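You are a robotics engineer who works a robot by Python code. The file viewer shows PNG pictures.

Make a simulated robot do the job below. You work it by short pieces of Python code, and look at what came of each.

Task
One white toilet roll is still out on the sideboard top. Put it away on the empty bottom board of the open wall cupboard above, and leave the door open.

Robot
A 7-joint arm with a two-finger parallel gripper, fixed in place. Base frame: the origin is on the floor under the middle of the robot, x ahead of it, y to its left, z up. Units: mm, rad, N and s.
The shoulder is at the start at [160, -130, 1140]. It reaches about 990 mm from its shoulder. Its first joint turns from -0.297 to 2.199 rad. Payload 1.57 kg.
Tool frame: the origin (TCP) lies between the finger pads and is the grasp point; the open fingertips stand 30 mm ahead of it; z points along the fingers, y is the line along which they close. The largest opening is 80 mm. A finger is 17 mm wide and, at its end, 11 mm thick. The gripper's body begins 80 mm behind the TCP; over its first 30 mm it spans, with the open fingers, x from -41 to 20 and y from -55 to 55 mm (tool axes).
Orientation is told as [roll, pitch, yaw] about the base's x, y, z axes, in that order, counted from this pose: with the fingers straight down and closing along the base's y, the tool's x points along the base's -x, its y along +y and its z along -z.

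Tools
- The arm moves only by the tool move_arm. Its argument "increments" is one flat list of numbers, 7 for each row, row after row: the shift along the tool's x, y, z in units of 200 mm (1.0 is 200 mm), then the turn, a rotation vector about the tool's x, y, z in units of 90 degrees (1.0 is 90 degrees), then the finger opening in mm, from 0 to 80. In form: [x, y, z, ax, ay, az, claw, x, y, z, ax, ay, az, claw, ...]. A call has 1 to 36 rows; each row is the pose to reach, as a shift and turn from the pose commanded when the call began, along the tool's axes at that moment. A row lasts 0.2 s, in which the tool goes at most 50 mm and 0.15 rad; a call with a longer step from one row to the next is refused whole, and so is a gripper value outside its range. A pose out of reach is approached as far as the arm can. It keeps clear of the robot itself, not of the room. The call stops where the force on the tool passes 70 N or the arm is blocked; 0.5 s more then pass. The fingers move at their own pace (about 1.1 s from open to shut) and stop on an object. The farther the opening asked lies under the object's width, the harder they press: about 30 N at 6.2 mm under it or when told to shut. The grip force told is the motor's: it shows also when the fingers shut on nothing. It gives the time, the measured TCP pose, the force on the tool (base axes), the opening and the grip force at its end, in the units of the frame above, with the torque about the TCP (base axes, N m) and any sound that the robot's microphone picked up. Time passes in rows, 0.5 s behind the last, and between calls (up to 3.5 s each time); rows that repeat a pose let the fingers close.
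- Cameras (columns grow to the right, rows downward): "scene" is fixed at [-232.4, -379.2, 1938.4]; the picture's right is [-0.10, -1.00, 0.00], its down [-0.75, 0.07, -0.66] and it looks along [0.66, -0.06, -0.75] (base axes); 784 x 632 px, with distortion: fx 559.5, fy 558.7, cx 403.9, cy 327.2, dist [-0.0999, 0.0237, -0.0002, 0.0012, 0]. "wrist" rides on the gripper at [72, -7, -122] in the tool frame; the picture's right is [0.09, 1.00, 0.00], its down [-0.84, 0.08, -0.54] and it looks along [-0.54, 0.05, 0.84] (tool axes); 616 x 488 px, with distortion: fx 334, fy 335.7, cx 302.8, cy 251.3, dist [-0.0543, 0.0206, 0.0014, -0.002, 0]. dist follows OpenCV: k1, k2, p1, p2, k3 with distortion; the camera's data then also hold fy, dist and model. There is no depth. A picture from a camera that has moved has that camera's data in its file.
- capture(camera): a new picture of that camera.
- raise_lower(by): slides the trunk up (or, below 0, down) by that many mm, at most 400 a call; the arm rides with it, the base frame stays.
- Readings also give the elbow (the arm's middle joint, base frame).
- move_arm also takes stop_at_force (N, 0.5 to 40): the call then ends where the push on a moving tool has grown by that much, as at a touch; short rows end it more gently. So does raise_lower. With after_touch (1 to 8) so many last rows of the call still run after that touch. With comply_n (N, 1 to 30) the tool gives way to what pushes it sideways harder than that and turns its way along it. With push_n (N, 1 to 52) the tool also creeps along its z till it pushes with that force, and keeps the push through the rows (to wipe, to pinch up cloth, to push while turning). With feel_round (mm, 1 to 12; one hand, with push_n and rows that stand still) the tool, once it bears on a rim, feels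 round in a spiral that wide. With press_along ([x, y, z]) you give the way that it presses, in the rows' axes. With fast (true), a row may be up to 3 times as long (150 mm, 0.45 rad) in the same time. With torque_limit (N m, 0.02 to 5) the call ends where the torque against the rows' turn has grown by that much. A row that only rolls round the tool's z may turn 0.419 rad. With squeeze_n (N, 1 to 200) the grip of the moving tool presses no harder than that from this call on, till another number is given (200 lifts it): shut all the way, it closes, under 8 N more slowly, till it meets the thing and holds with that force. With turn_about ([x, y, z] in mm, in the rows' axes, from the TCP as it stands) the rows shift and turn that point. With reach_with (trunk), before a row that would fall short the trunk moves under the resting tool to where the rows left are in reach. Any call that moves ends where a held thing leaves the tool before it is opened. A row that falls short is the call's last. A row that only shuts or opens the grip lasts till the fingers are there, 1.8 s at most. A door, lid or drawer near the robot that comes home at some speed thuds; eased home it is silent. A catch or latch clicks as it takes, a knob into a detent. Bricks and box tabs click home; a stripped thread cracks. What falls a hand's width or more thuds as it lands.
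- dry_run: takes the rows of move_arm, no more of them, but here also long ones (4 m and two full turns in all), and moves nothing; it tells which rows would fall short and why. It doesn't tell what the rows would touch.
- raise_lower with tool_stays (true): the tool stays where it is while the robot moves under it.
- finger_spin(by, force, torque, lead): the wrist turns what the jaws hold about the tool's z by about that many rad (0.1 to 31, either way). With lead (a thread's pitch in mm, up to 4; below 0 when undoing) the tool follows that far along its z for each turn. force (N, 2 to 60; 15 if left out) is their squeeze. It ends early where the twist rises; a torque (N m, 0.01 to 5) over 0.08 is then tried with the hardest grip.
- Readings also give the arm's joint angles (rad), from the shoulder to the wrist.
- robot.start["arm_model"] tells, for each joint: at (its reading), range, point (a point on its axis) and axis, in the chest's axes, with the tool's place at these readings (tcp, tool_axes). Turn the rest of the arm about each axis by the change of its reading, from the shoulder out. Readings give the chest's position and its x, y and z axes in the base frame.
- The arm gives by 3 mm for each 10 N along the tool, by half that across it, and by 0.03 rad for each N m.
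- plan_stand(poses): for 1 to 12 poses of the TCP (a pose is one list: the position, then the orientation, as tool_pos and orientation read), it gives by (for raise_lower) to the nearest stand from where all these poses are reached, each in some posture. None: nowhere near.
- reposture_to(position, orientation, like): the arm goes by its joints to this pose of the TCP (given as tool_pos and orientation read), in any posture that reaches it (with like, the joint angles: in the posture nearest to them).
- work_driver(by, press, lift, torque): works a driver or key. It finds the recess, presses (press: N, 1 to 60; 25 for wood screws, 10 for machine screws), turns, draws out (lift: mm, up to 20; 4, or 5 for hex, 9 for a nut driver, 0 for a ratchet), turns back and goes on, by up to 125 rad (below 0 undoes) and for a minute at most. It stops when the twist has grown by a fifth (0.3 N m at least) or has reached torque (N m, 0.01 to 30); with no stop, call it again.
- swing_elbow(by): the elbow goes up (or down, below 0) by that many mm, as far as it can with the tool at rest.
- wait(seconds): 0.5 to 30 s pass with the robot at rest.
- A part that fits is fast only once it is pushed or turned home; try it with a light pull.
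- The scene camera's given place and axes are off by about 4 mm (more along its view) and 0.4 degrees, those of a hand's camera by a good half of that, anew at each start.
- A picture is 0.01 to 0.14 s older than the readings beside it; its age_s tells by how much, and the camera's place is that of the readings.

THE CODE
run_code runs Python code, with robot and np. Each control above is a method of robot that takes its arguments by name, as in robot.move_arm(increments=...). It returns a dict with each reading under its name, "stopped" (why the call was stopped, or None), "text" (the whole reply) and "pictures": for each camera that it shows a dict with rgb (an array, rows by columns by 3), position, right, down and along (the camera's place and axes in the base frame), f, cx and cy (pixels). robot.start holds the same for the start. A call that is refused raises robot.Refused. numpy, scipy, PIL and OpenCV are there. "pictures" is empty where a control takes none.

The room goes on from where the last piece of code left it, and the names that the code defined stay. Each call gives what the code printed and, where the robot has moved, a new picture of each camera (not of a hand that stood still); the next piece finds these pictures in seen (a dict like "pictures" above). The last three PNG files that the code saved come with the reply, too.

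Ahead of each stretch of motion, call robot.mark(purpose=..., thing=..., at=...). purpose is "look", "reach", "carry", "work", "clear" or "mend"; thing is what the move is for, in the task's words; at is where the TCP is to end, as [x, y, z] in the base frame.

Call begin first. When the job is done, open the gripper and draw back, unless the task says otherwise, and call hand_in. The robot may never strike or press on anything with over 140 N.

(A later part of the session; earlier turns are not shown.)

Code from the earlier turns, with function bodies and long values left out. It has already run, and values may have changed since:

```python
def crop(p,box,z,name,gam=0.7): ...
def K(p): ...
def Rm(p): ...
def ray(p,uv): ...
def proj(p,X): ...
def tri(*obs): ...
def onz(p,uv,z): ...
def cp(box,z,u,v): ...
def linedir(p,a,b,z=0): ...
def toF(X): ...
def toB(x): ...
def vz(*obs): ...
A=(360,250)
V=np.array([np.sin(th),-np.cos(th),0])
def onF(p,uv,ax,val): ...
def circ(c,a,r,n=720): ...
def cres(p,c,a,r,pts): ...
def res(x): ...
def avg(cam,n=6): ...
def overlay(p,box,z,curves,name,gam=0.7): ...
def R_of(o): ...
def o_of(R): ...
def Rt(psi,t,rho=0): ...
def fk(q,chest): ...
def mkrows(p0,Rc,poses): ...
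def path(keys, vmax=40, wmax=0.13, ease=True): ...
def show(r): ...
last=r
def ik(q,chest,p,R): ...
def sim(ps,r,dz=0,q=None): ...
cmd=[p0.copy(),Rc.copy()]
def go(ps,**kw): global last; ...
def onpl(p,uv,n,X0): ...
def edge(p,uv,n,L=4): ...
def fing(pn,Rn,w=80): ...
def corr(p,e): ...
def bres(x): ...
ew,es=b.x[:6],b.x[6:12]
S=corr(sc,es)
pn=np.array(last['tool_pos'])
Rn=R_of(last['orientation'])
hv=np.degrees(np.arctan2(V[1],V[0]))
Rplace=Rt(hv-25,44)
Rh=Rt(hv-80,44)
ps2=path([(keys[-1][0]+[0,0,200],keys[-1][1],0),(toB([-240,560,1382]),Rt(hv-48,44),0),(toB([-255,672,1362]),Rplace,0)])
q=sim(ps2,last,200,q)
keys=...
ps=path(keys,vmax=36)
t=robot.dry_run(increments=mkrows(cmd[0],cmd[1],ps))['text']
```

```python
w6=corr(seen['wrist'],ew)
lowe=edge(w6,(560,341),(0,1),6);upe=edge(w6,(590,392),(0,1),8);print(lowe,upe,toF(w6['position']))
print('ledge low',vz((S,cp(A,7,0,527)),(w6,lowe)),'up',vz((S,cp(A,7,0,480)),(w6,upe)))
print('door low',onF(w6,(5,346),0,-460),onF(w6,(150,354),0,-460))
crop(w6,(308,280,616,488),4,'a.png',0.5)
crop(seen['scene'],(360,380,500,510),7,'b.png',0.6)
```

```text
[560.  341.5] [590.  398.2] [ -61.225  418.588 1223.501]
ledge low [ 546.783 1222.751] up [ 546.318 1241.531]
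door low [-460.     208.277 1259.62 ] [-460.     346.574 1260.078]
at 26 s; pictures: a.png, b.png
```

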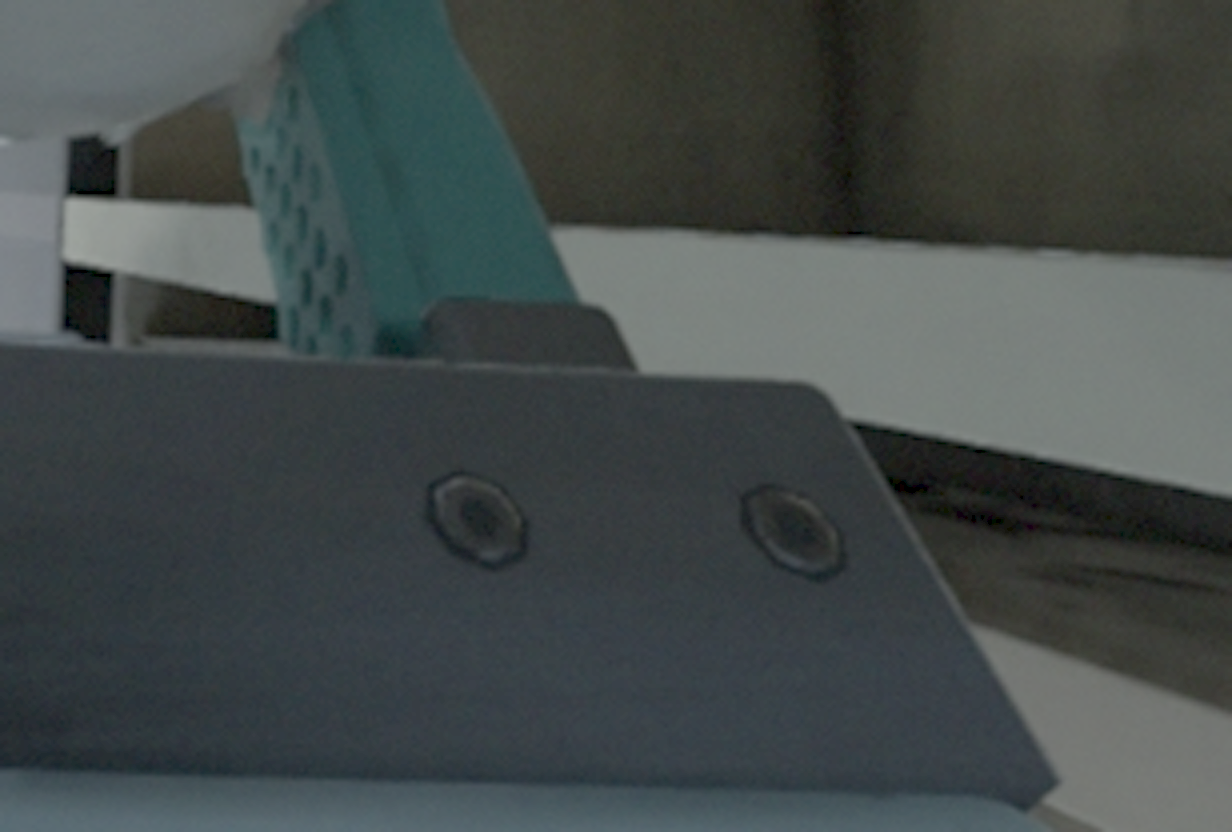

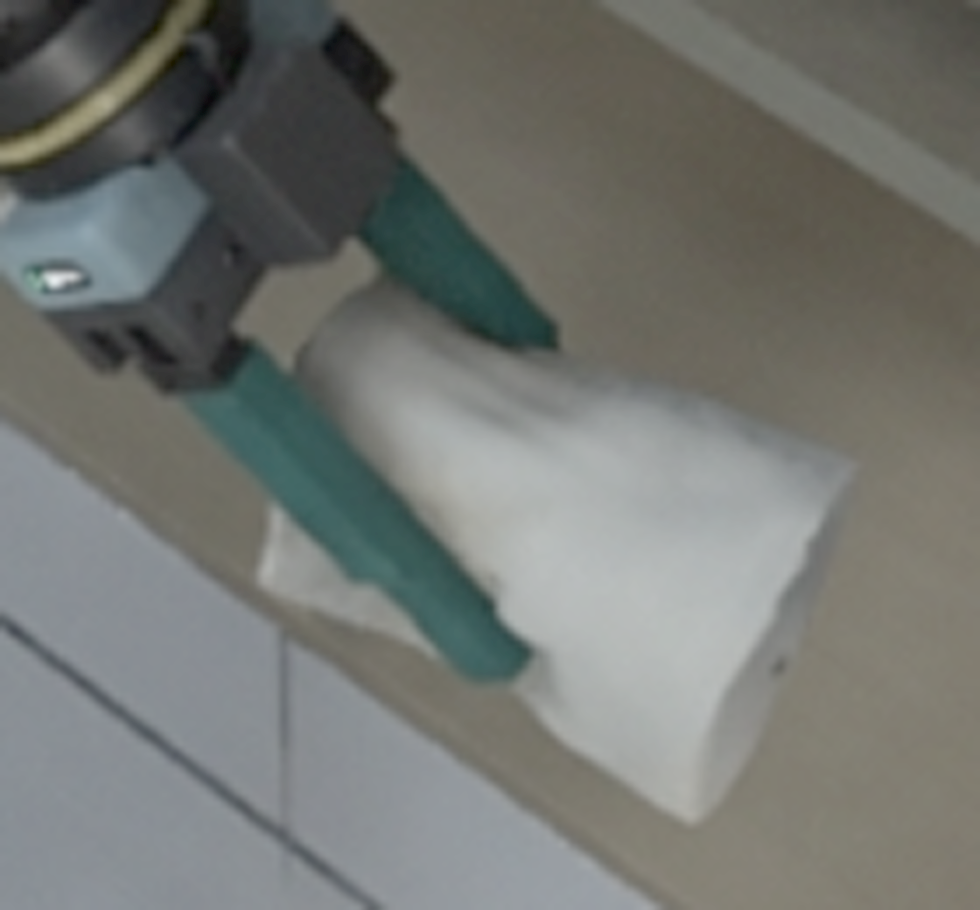

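```python
robot.mark(purpose='carry',thing='white toilet roll',at=[float(v) for v in np.array(last['tool_pos'])+[0,0,185]])
r=robot.raise_lower(by=185);show(r);last=r
```

```text
clock: 28.7
tool_pos: [183.3, -453.8, 1369.1]
orientation: [0.003, -0.771, -2.181]
contact_force: [-0.7, 0.4, -1.3]
wrist_torque: [0.0, -0.02, 0.0]
width: 42.1
grasp_force: 13.8
joint angles: [0.878, -0.269, -0.103, 1.326, -0.737, 1.691, 0.955]
elbow: [114.4, -78.0, 1324.6]
trunk travel left (down, up): [-500.0, 290.0]
chest position: [160.1, 1.3, 925.9]
chest axes: [[1.0, 0.0, -0.0002], [0.0, 1.0, 0.0], [0.0002, 0.0, 1.0]]
stopped None
F: elbow [  23.672  134.615 1324.982] wrist [ -38.49   420.112 1534.056] tcp [-192.451  449.995 1369.1  ]
at 29 s; pictures: scene, wrist
```

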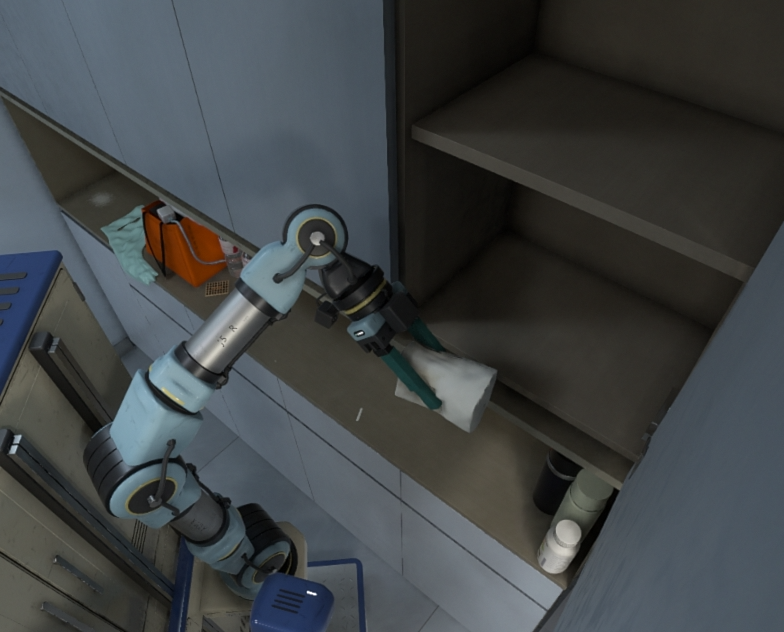

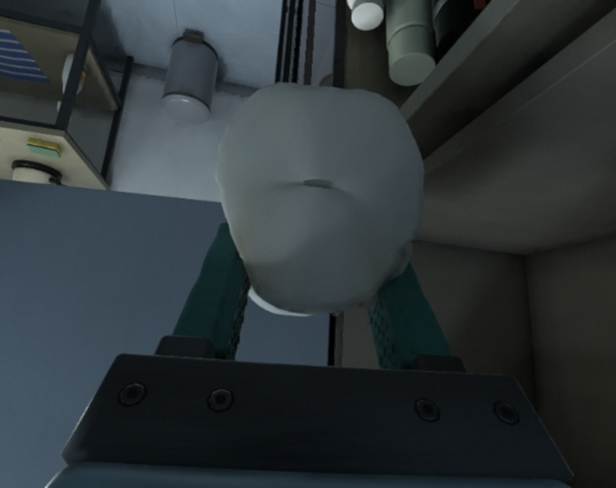

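```python
w7=corr(seen['wrist'],ew)
crop(w7,(400,0,616,280),4,'a.png',0.5)
print('right wall/board',onF(w7,(420,241),0,-447),onF(w7,(526,254),0,-447))
print('board lower edge',vz((S,cp(A,7,700,753)),(w7,edge(w7,(540,66),(0.6,0.8),5))))
pn=np.array(last['tool_pos']);Rn=R_of(last['orientation'])
Rplace=Rt(hv-25,44)
keys=[(pn,Rn,0),(toB([-240,560,1368]),Rt(hv-48,44),0),(toB([-255,680,1348]),Rplace,0)]
ps=path(keys,vmax=32,wmax=0.12);q=sim(ps,last);print(robot.dry_run(increments=mkrows(pn,Rn,ps))['text'])
o,d=ray(S,(316,237));print('wrist radius',np.linalg.norm(toB([-38,420,1532])-o)*33/560)
```

```text
right wall/board [-447.     667.158 1281.304] [-447.     848.654 1278.455]
board lower edge [ 574.768 1256.361]
[ 0.87 -0.26 -0.13  1.33 -0.71  1.64  0.91] el [  22.  136. 1325.] wr [ -47.  423. 1530.] tcp [-199.  460. 1369.] cam [ -68.  421. 1406.] 0.0
[ 0.85 -0.25 -0.18  1.32 -0.66  1.57  0.81] el [  18.  141. 1326.] wr [ -61.  426. 1530.] tcp [-210.  477. 1369.] cam [ -83.  426. 1406.] 0.0
[ 0.82 -0.23 -0.25  1.3  -0.59  1.49  0.7 ] el [  13.  150. 1327.] wr [ -80.  432. 1530.] tcp [-221.  500. 1369.] cam [-101.  434. 1406.] 0.0
[ 0.8  -0.2  -0.32  1.27 -0.51  1.41  0.57] el [   9.  162. 1329.] wr [ -98.  440. 1530.] tcp [-230.  524. 1369.] cam [-119.  444. 1406.] 0.0
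[ 0.78 -0.15 -0.39  1.23 -0.4   1.35  0.43] el [   6.  178. 1330.] wr [-116.  450. 1530.] tcp [-238.  549. 1368.] cam [-136.  457. 1406.] 0.0
[ 0.76 -0.1  -0.47  1.18 -0.26  1.31  0.28] el [   3.  200. 1331.] wr [-135.  466. 1529.] tcp [-244.  578. 1367.] cam [-153.  475. 1405.] 0.0
[ 0.77 -0.03 -0.54  1.13 -0.12  1.27  0.12] el [   1.  225. 1330.] wr [-152.  485. 1525.] tcp [-249.  608. 1363.] cam [-170.  497. 1401.] 0.0
[ 0.79  0.04 -0.59  1.08  0.04  1.26 -0.02] el [  -1.  253. 1327.] wr [-169.  507. 1519.] tcp [-252.  639. 1357.] cam [-185.  520. 1395.] 0.0
[ 0.84  0.1  -0.6   1.04  0.17  1.26 -0.13] el [  -5.  277. 1324.] wr [-182.  526. 1513.] tcp [-254.  664. 1351.] cam [-197.  540. 1389.] 0.0
[ 0.87  0.14 -0.6   1.    0.24  1.26 -0.2 ] el [  -9.  292. 1320.] wr [-189.  538. 1510.] tcp [-255.  680. 1348.] cam [-204.  553. 1386.] 0.0
every row is in reach
wrist radius 38.053868473027606
at 33 s; pictures: scene, wrist, a.png
```

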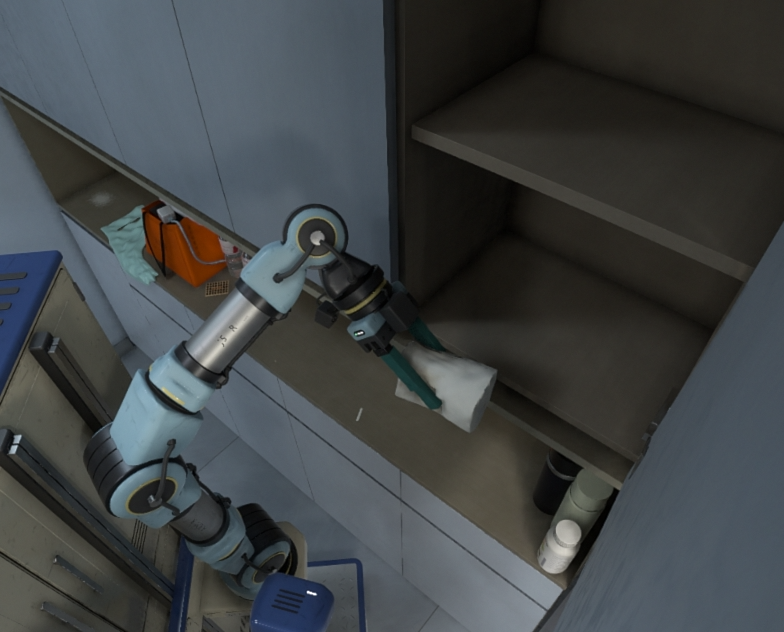

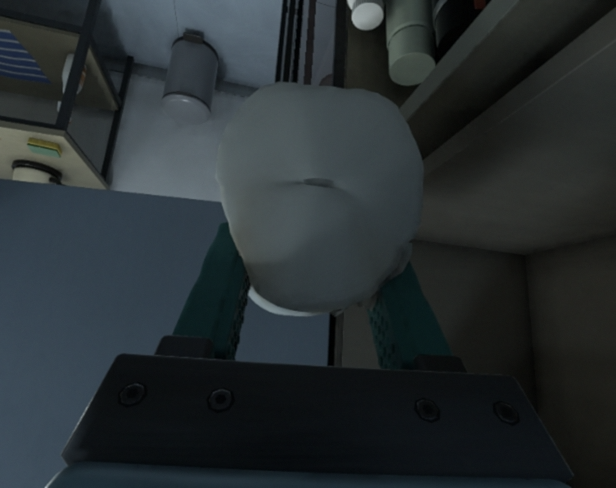

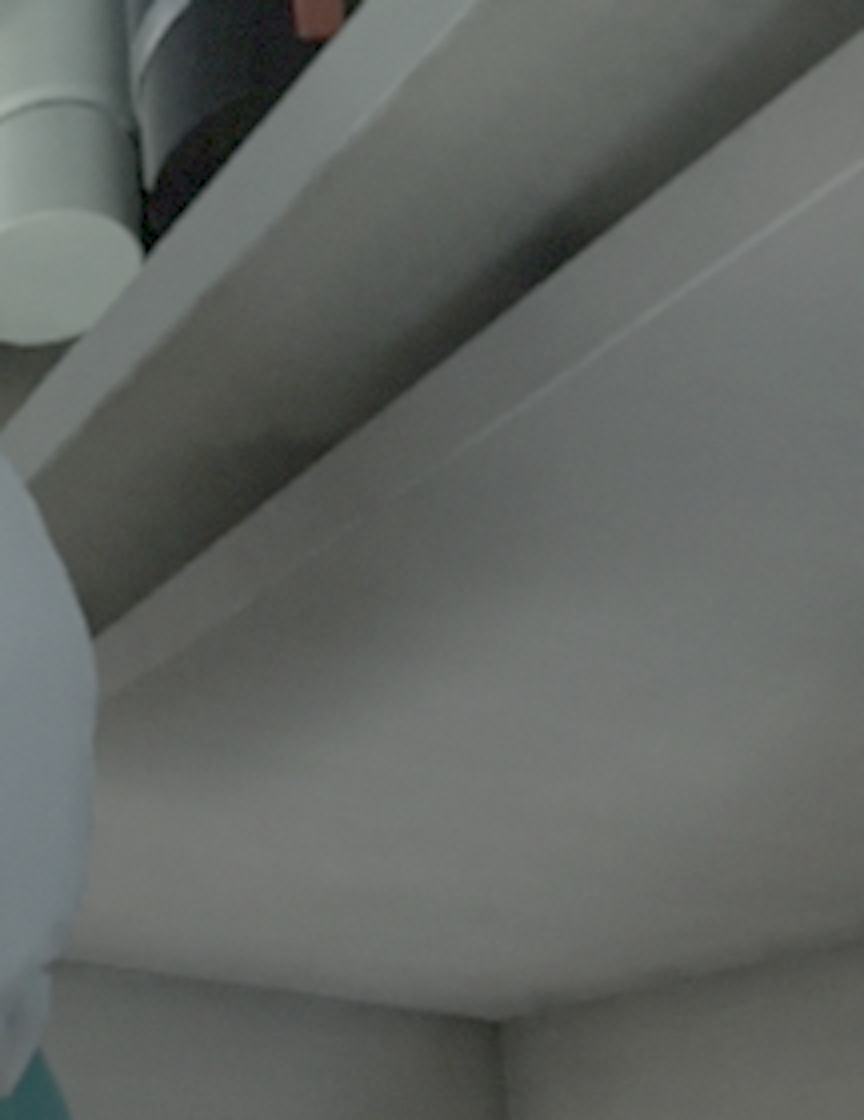

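```python
cmd[0],cmd[1]=pn.copy(),Rn.copy()
keys=[(pn,Rn,0),(toB([-236,560,1364]),Rt(hv-48,44),0),(toB([-248,690,1340]),Rplace,0)]
ps=path(keys,vmax=32,wmax=0.12)
robot.mark(purpose='carry',thing='white toilet roll',at=[float(v) for v in toB([-248,690,1321])])
r=go(ps)
if r['stopped'] is None:
    pa=cmd[0].copy();dz=r['tool_pos'][2]-1316
    r=go([(pa-[0,0,dz*k/8],Rplace,0) for k in range(1,9)],stop_at_force=2.5)
```

```text
clock: 35.8
tool_pos: [315.3, -662.4, 1339.4]
orientation: [0.001, -0.76, -1.222]
contact_force: [0.0, -1.5, -1.5]
wrist_torque: [0.03, 0.01, 0.0]
width: 42.1
grasp_force: 13.5
joint angles: [0.888, 0.148, -0.541, 1.007, 0.206, 1.253, -0.159]
elbow: [204.3, -214.3, 1316.1]
joints allow a turn about the tool's z of: [3.316, -2.793]
trunk travel left (down, up): [-500.0, 290.0]
chest position: [160.1, 1.1, 925.9]
chest axes: [[1.0, 0.0, -0.0003], [0.0, 1.0, 0.0002], [0.0003, -0.0002, 1.0]]
stopped None
F: elbow [  -8.828  294.327 1319.788] wrist [-181.34   548.849 1505.639] tcp [-247.246  690.693 1339.4  ]
target [ 314.277 -662.446 1340.   ] [ 0.    -0.768 -1.219]
clock: 38.0
tool_pos: [313.9, -662.7, 1324.5]
orientation: [0.0, -0.762, -1.224]
contact_force: [-0.3, -0.3, 0.2]
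wrist_torque: [-0.04, 0.02, 0.0]
width: 42.1
grasp_force: 14.4
joint angles: [0.867, 0.117, -0.534, 1.096, 0.176, 1.19, -0.152]
elbow: [195.8, -203.4, 1322.7]
joints allow a turn about the tool's z of: [3.142, -2.793]
trunk travel left (down, up): [-500.0, 290.0]
chest position: [160.1, 1.1, 925.9]
chest axes: [[1.0, 0.0, -0.0002], [0.0, 1.0, 0.0002], [0.0002, -0.0002, 1.0]]
stopped in row 8: the force on the tool changed by as much as was asked; the commanded pose now lies on the row's line, as far along as the tool got
stopped stopped in row 8: the force on the tool changed by as much as was asked; the commanded pose now lies on the row's line, as far along as the tool got
F: elbow [  -5.682  282.892 1322.451] wrist [-181.332  548.439 1488.93 ] tcp [-248.446  689.912 1324.5  ]
target [ 314.277 -662.446 1316.6  ] [ 0.    -0.768 -1.219]
at 38 s; pictures: scene, wrist
```

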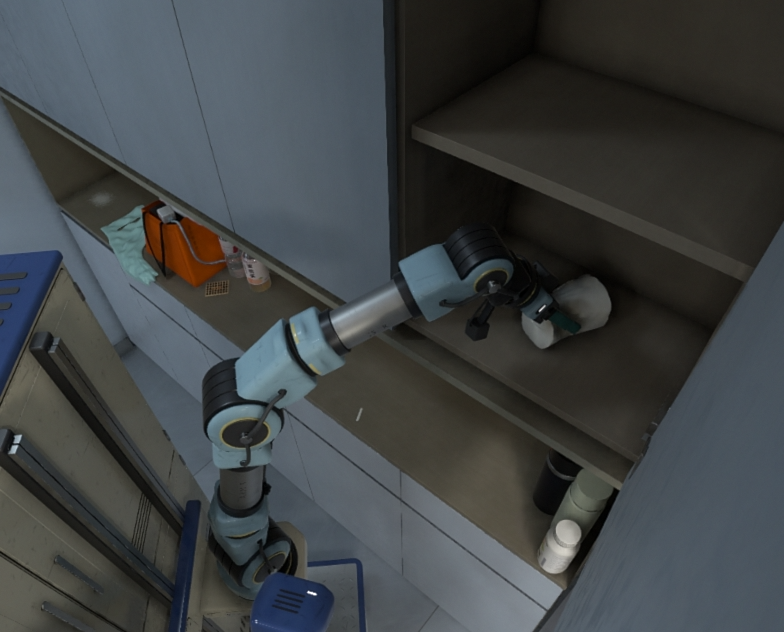

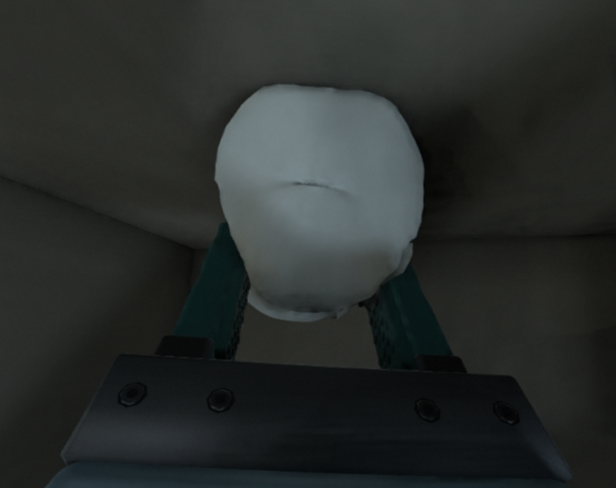

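```python
robot.mark(purpose='clear',thing='white toilet roll',at=[float(v) for v in cmd[0]])
r=go([(cmd[0],cmd[1],80)])
```

```text
clock: 39.3
tool_pos: [313.9, -663.1, 1324.1]
orientation: [0.0, -0.762, -1.224]
contact_force: [-0.2, 0.6, -0.2]
mean force: [-0.15, -0.16, 0.39]
wrist_torque: [-0.01, 0.01, 0.0]
width: 80.3
grasp_force: 0.1
joint angles: [0.867, 0.117, -0.534, 1.096, 0.176, 1.19, -0.152]
elbow: [195.8, -203.4, 1322.7]
joints allow a turn about the tool's z of: [3.142, -2.793]
trunk travel left (down, up): [-500.0, 290.0]
chest position: [160.1, 1.1, 925.9]
chest axes: [[1.0, 0.0, -0.0003], [0.0, 1.0, 0.0002], [0.0003, -0.0002, 1.0]]
stopped None
F: elbow [  -5.682  282.892 1322.451] wrist [-181.332  548.439 1488.93 ] tcp [-248.729  690.195 1324.1  ]
target [ 313.9 -662.7 1324.5] [ 0.    -0.762 -1.224]
at 39 s; pictures: scene, wrist
```

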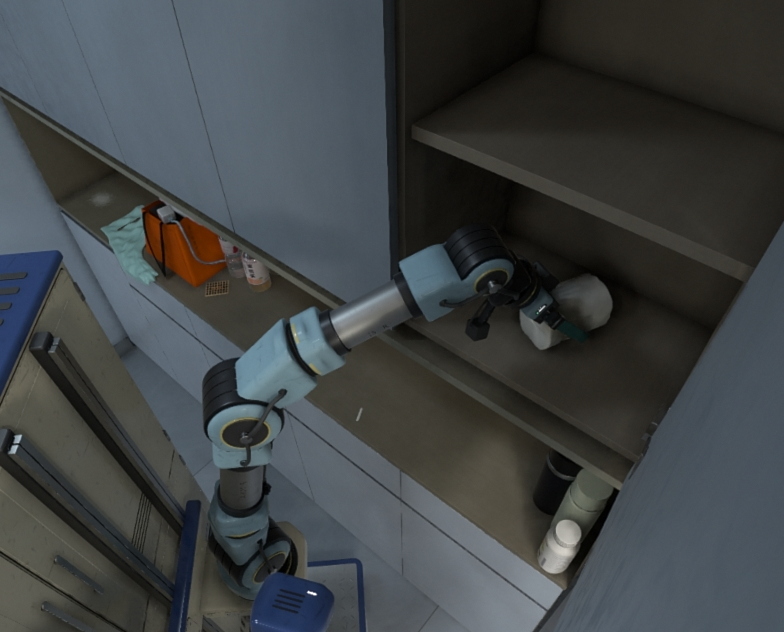

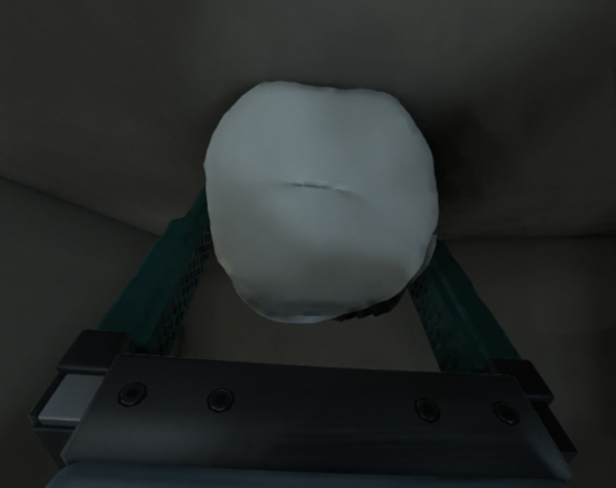

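```python
tgt=cmd[0]-88*cmd[1][:,2]
ps=path([(cmd[0],cmd[1],80),(tgt,cmd[1],80)],vmax=14)
robot.mark(purpose='clear',thing='white toilet roll',at=[float(v) for v in tgt])
r=go(ps)
```

```text
clock: 41.3
tool_pos: [292.1, -604.8, 1387.3]
orientation: [0.0, -0.762, -1.224]
contact_force: [0.6, 0.8, 0.2]
wrist_torque: [0.04, 0.03, 0.02]
width: 80.3
grasp_force: 0.1
joint angles: [0.859, 0.056, -0.531, 0.955, 0.136, 1.382, -0.126]
elbow: [180.0, -184.5, 1325.6]
joints allow a turn about the tool's z of: [3.142, -2.793]
trunk travel left (down, up): [-500.0, 290.0]
chest position: [160.1, 1.2, 925.9]
chest axes: [[1.0, 0.0, -0.0002], [0.0, 1.0, 0.0001], [0.0002, -0.0001, 1.0]]
stopped None
F: elbow [  -3.038  258.869 1326.615] wrist [-157.63   492.667 1551.387] tcp [-222.772  633.623 1387.3  ]
target [ 293.251 -605.564 1388.164] [-0.    -0.762 -1.224]
at 41 s; pictures: scene, wrist
```

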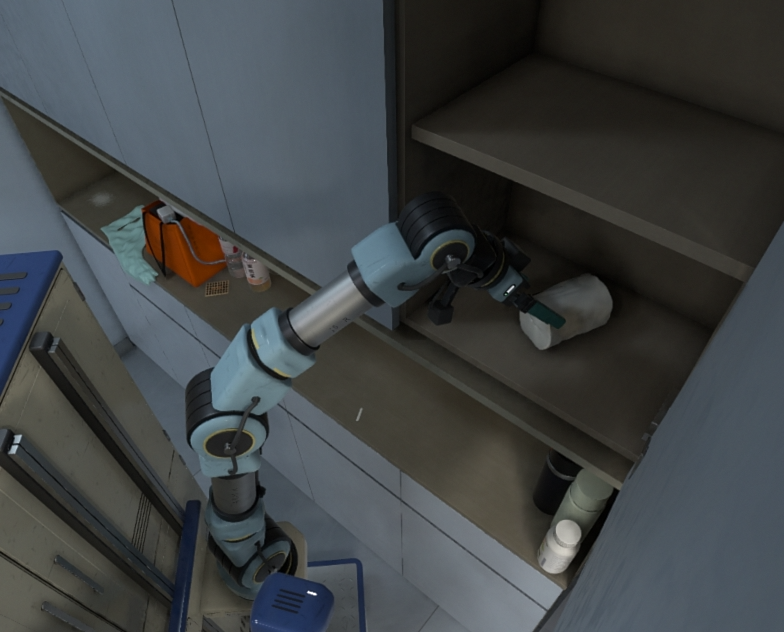

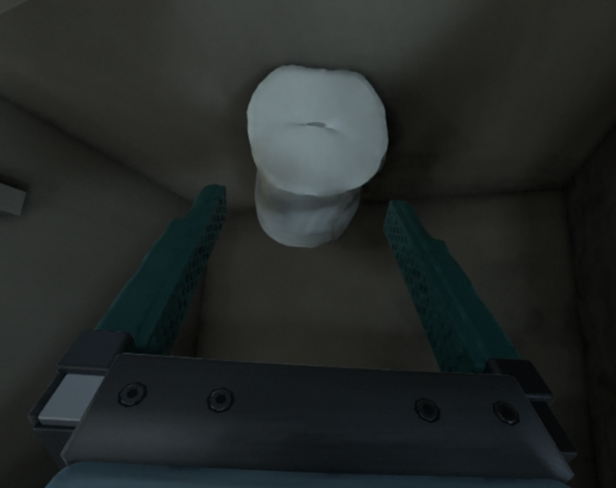

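```python
tgt=toB([-185,490,1425])
ps=path([(cmd[0],cmd[1],80),(tgt,Rt(hv-55,44),80)],vmax=36)
sim(ps,last);t=robot.dry_run(increments=mkrows(cmd[0],cmd[1],ps))['text'];print(t)
if t.startswith('every'):
    robot.mark(purpose='clear',thing='white toilet roll',at=[float(v) for v in tgt])
    r=go(ps)
```

```text
[ 0.82  0.01 -0.51  0.99  0.04  1.38 -0.04] el [   0.  244. 1329.] wr [-144.  482. 1555.] tcp [-218.  619. 1392.] cam [-159.  496. 1431.] 0.0
[ 0.77 -0.05 -0.48  1.02 -0.1   1.4   0.09] el [   3.  221. 1330.] wr [-125.  464. 1561.] tcp [-212.  594. 1399.] cam [-142.  476. 1437.] 0.0
[ 0.74 -0.11 -0.42  1.05 -0.26  1.45  0.24] el [   5.  197. 1331.] wr [-103.  443. 1569.] tcp [-204.  562. 1407.] cam [-121.  454. 1445.] 0.0
[ 0.74 -0.16 -0.35  1.07 -0.39  1.51  0.37] el [   7.  178. 1330.] wr [ -82.  424. 1577.] tcp [-196.  531. 1415.] cam [-101.  432. 1453.] 0.0
[ 0.75 -0.19 -0.29  1.07 -0.48  1.58  0.47] el [   8.  166. 1329.] wr [ -66.  409. 1583.] tcp [-189.  506. 1421.] cam [ -86.  416. 1459.] 0.0
[ 0.76 -0.2  -0.25  1.07 -0.53  1.62  0.52] el [  10.  160. 1328.] wr [ -57.  400. 1587.] tcp [-185.  490. 1425.] cam [ -77.  406. 1463.] 0.0
every row is in reach
clock: 43.1
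tool_pos: [215.8, -475.9, 1423.4]
orientation: [0.006, -0.774, -1.738]
contact_force: [-0.2, -0.5, -0.6]
wrist_torque: [0.01, -0.02, -0.02]
width: 80.3
grasp_force: 0.0
joint angles: [0.791, -0.213, -0.234, 1.087, -0.513, 1.604, 0.506]
elbow: [121.8, -100.7, 1327.0]
joints allow a turn about the tool's z of: [2.618, -3.665]
trunk travel left (down, up): [-500.0, 290.0]
chest position: [160.1, 1.3, 925.9]
chest axes: [[1.0, 0.0, -0.0002], [0.0, 1.0, -0.0001], [0.0002, 0.0001, 1.0]]
stopped None
F: elbow [  12.385  156.195 1328.068] wrist [ -58.805  396.493 1585.503] tcp [-185.198  488.623 1423.4  ]
target [ 216.916 -476.731 1425.   ] [ 0.    -0.768 -1.743]
at 43 s; pictures: scene, wrist
```

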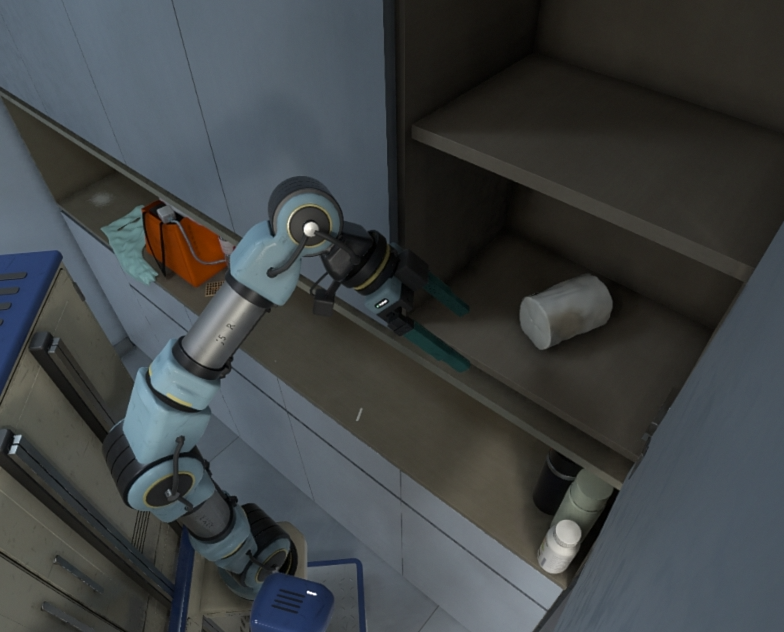

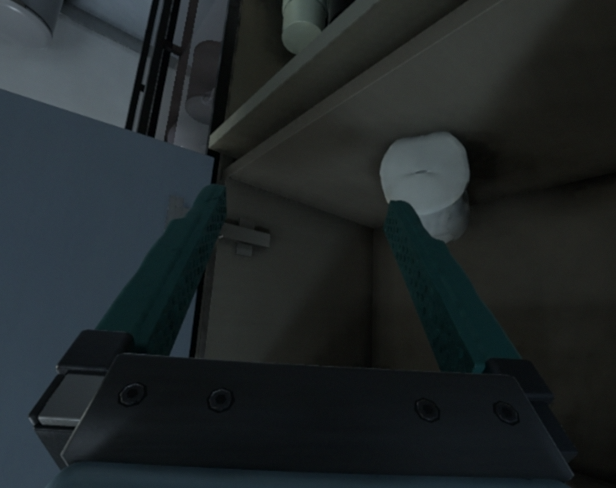

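```python
f=robot.capture(camera='scene')['pictures']['scene']
crop(f,(480,240,660,380),6,'a.png',0.55)
print(onF(S,(567,311),2,1318),onF(S,(541,349),2,1285))
print(np.abs(f['rgb'][260:360,510:620].astype(float)-seen['scene']['rgb'][260:360,510:620]).mean())
```

```text
[-254.128  709.33  1318.   ] [-252.222  645.797 1285.   ]
0.8158787878787879
at 43 s; pictures: a.png
```

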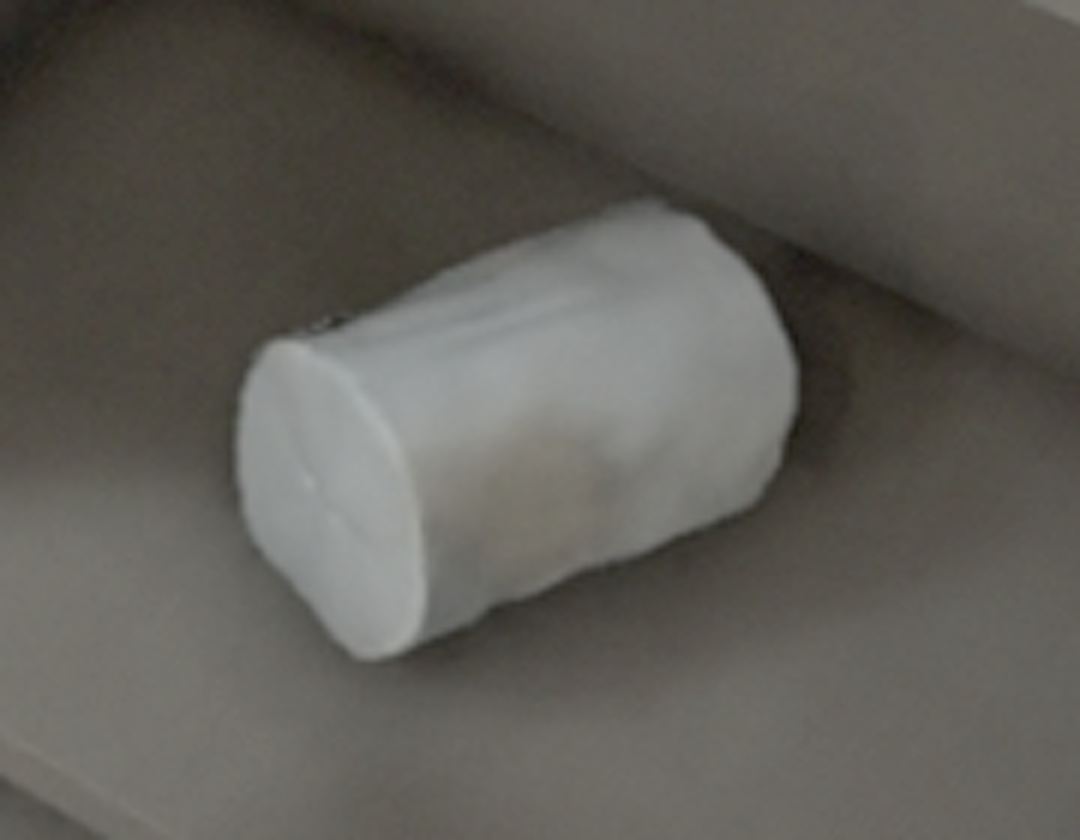

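Request:
hand_in()

```text
Handed in.
```

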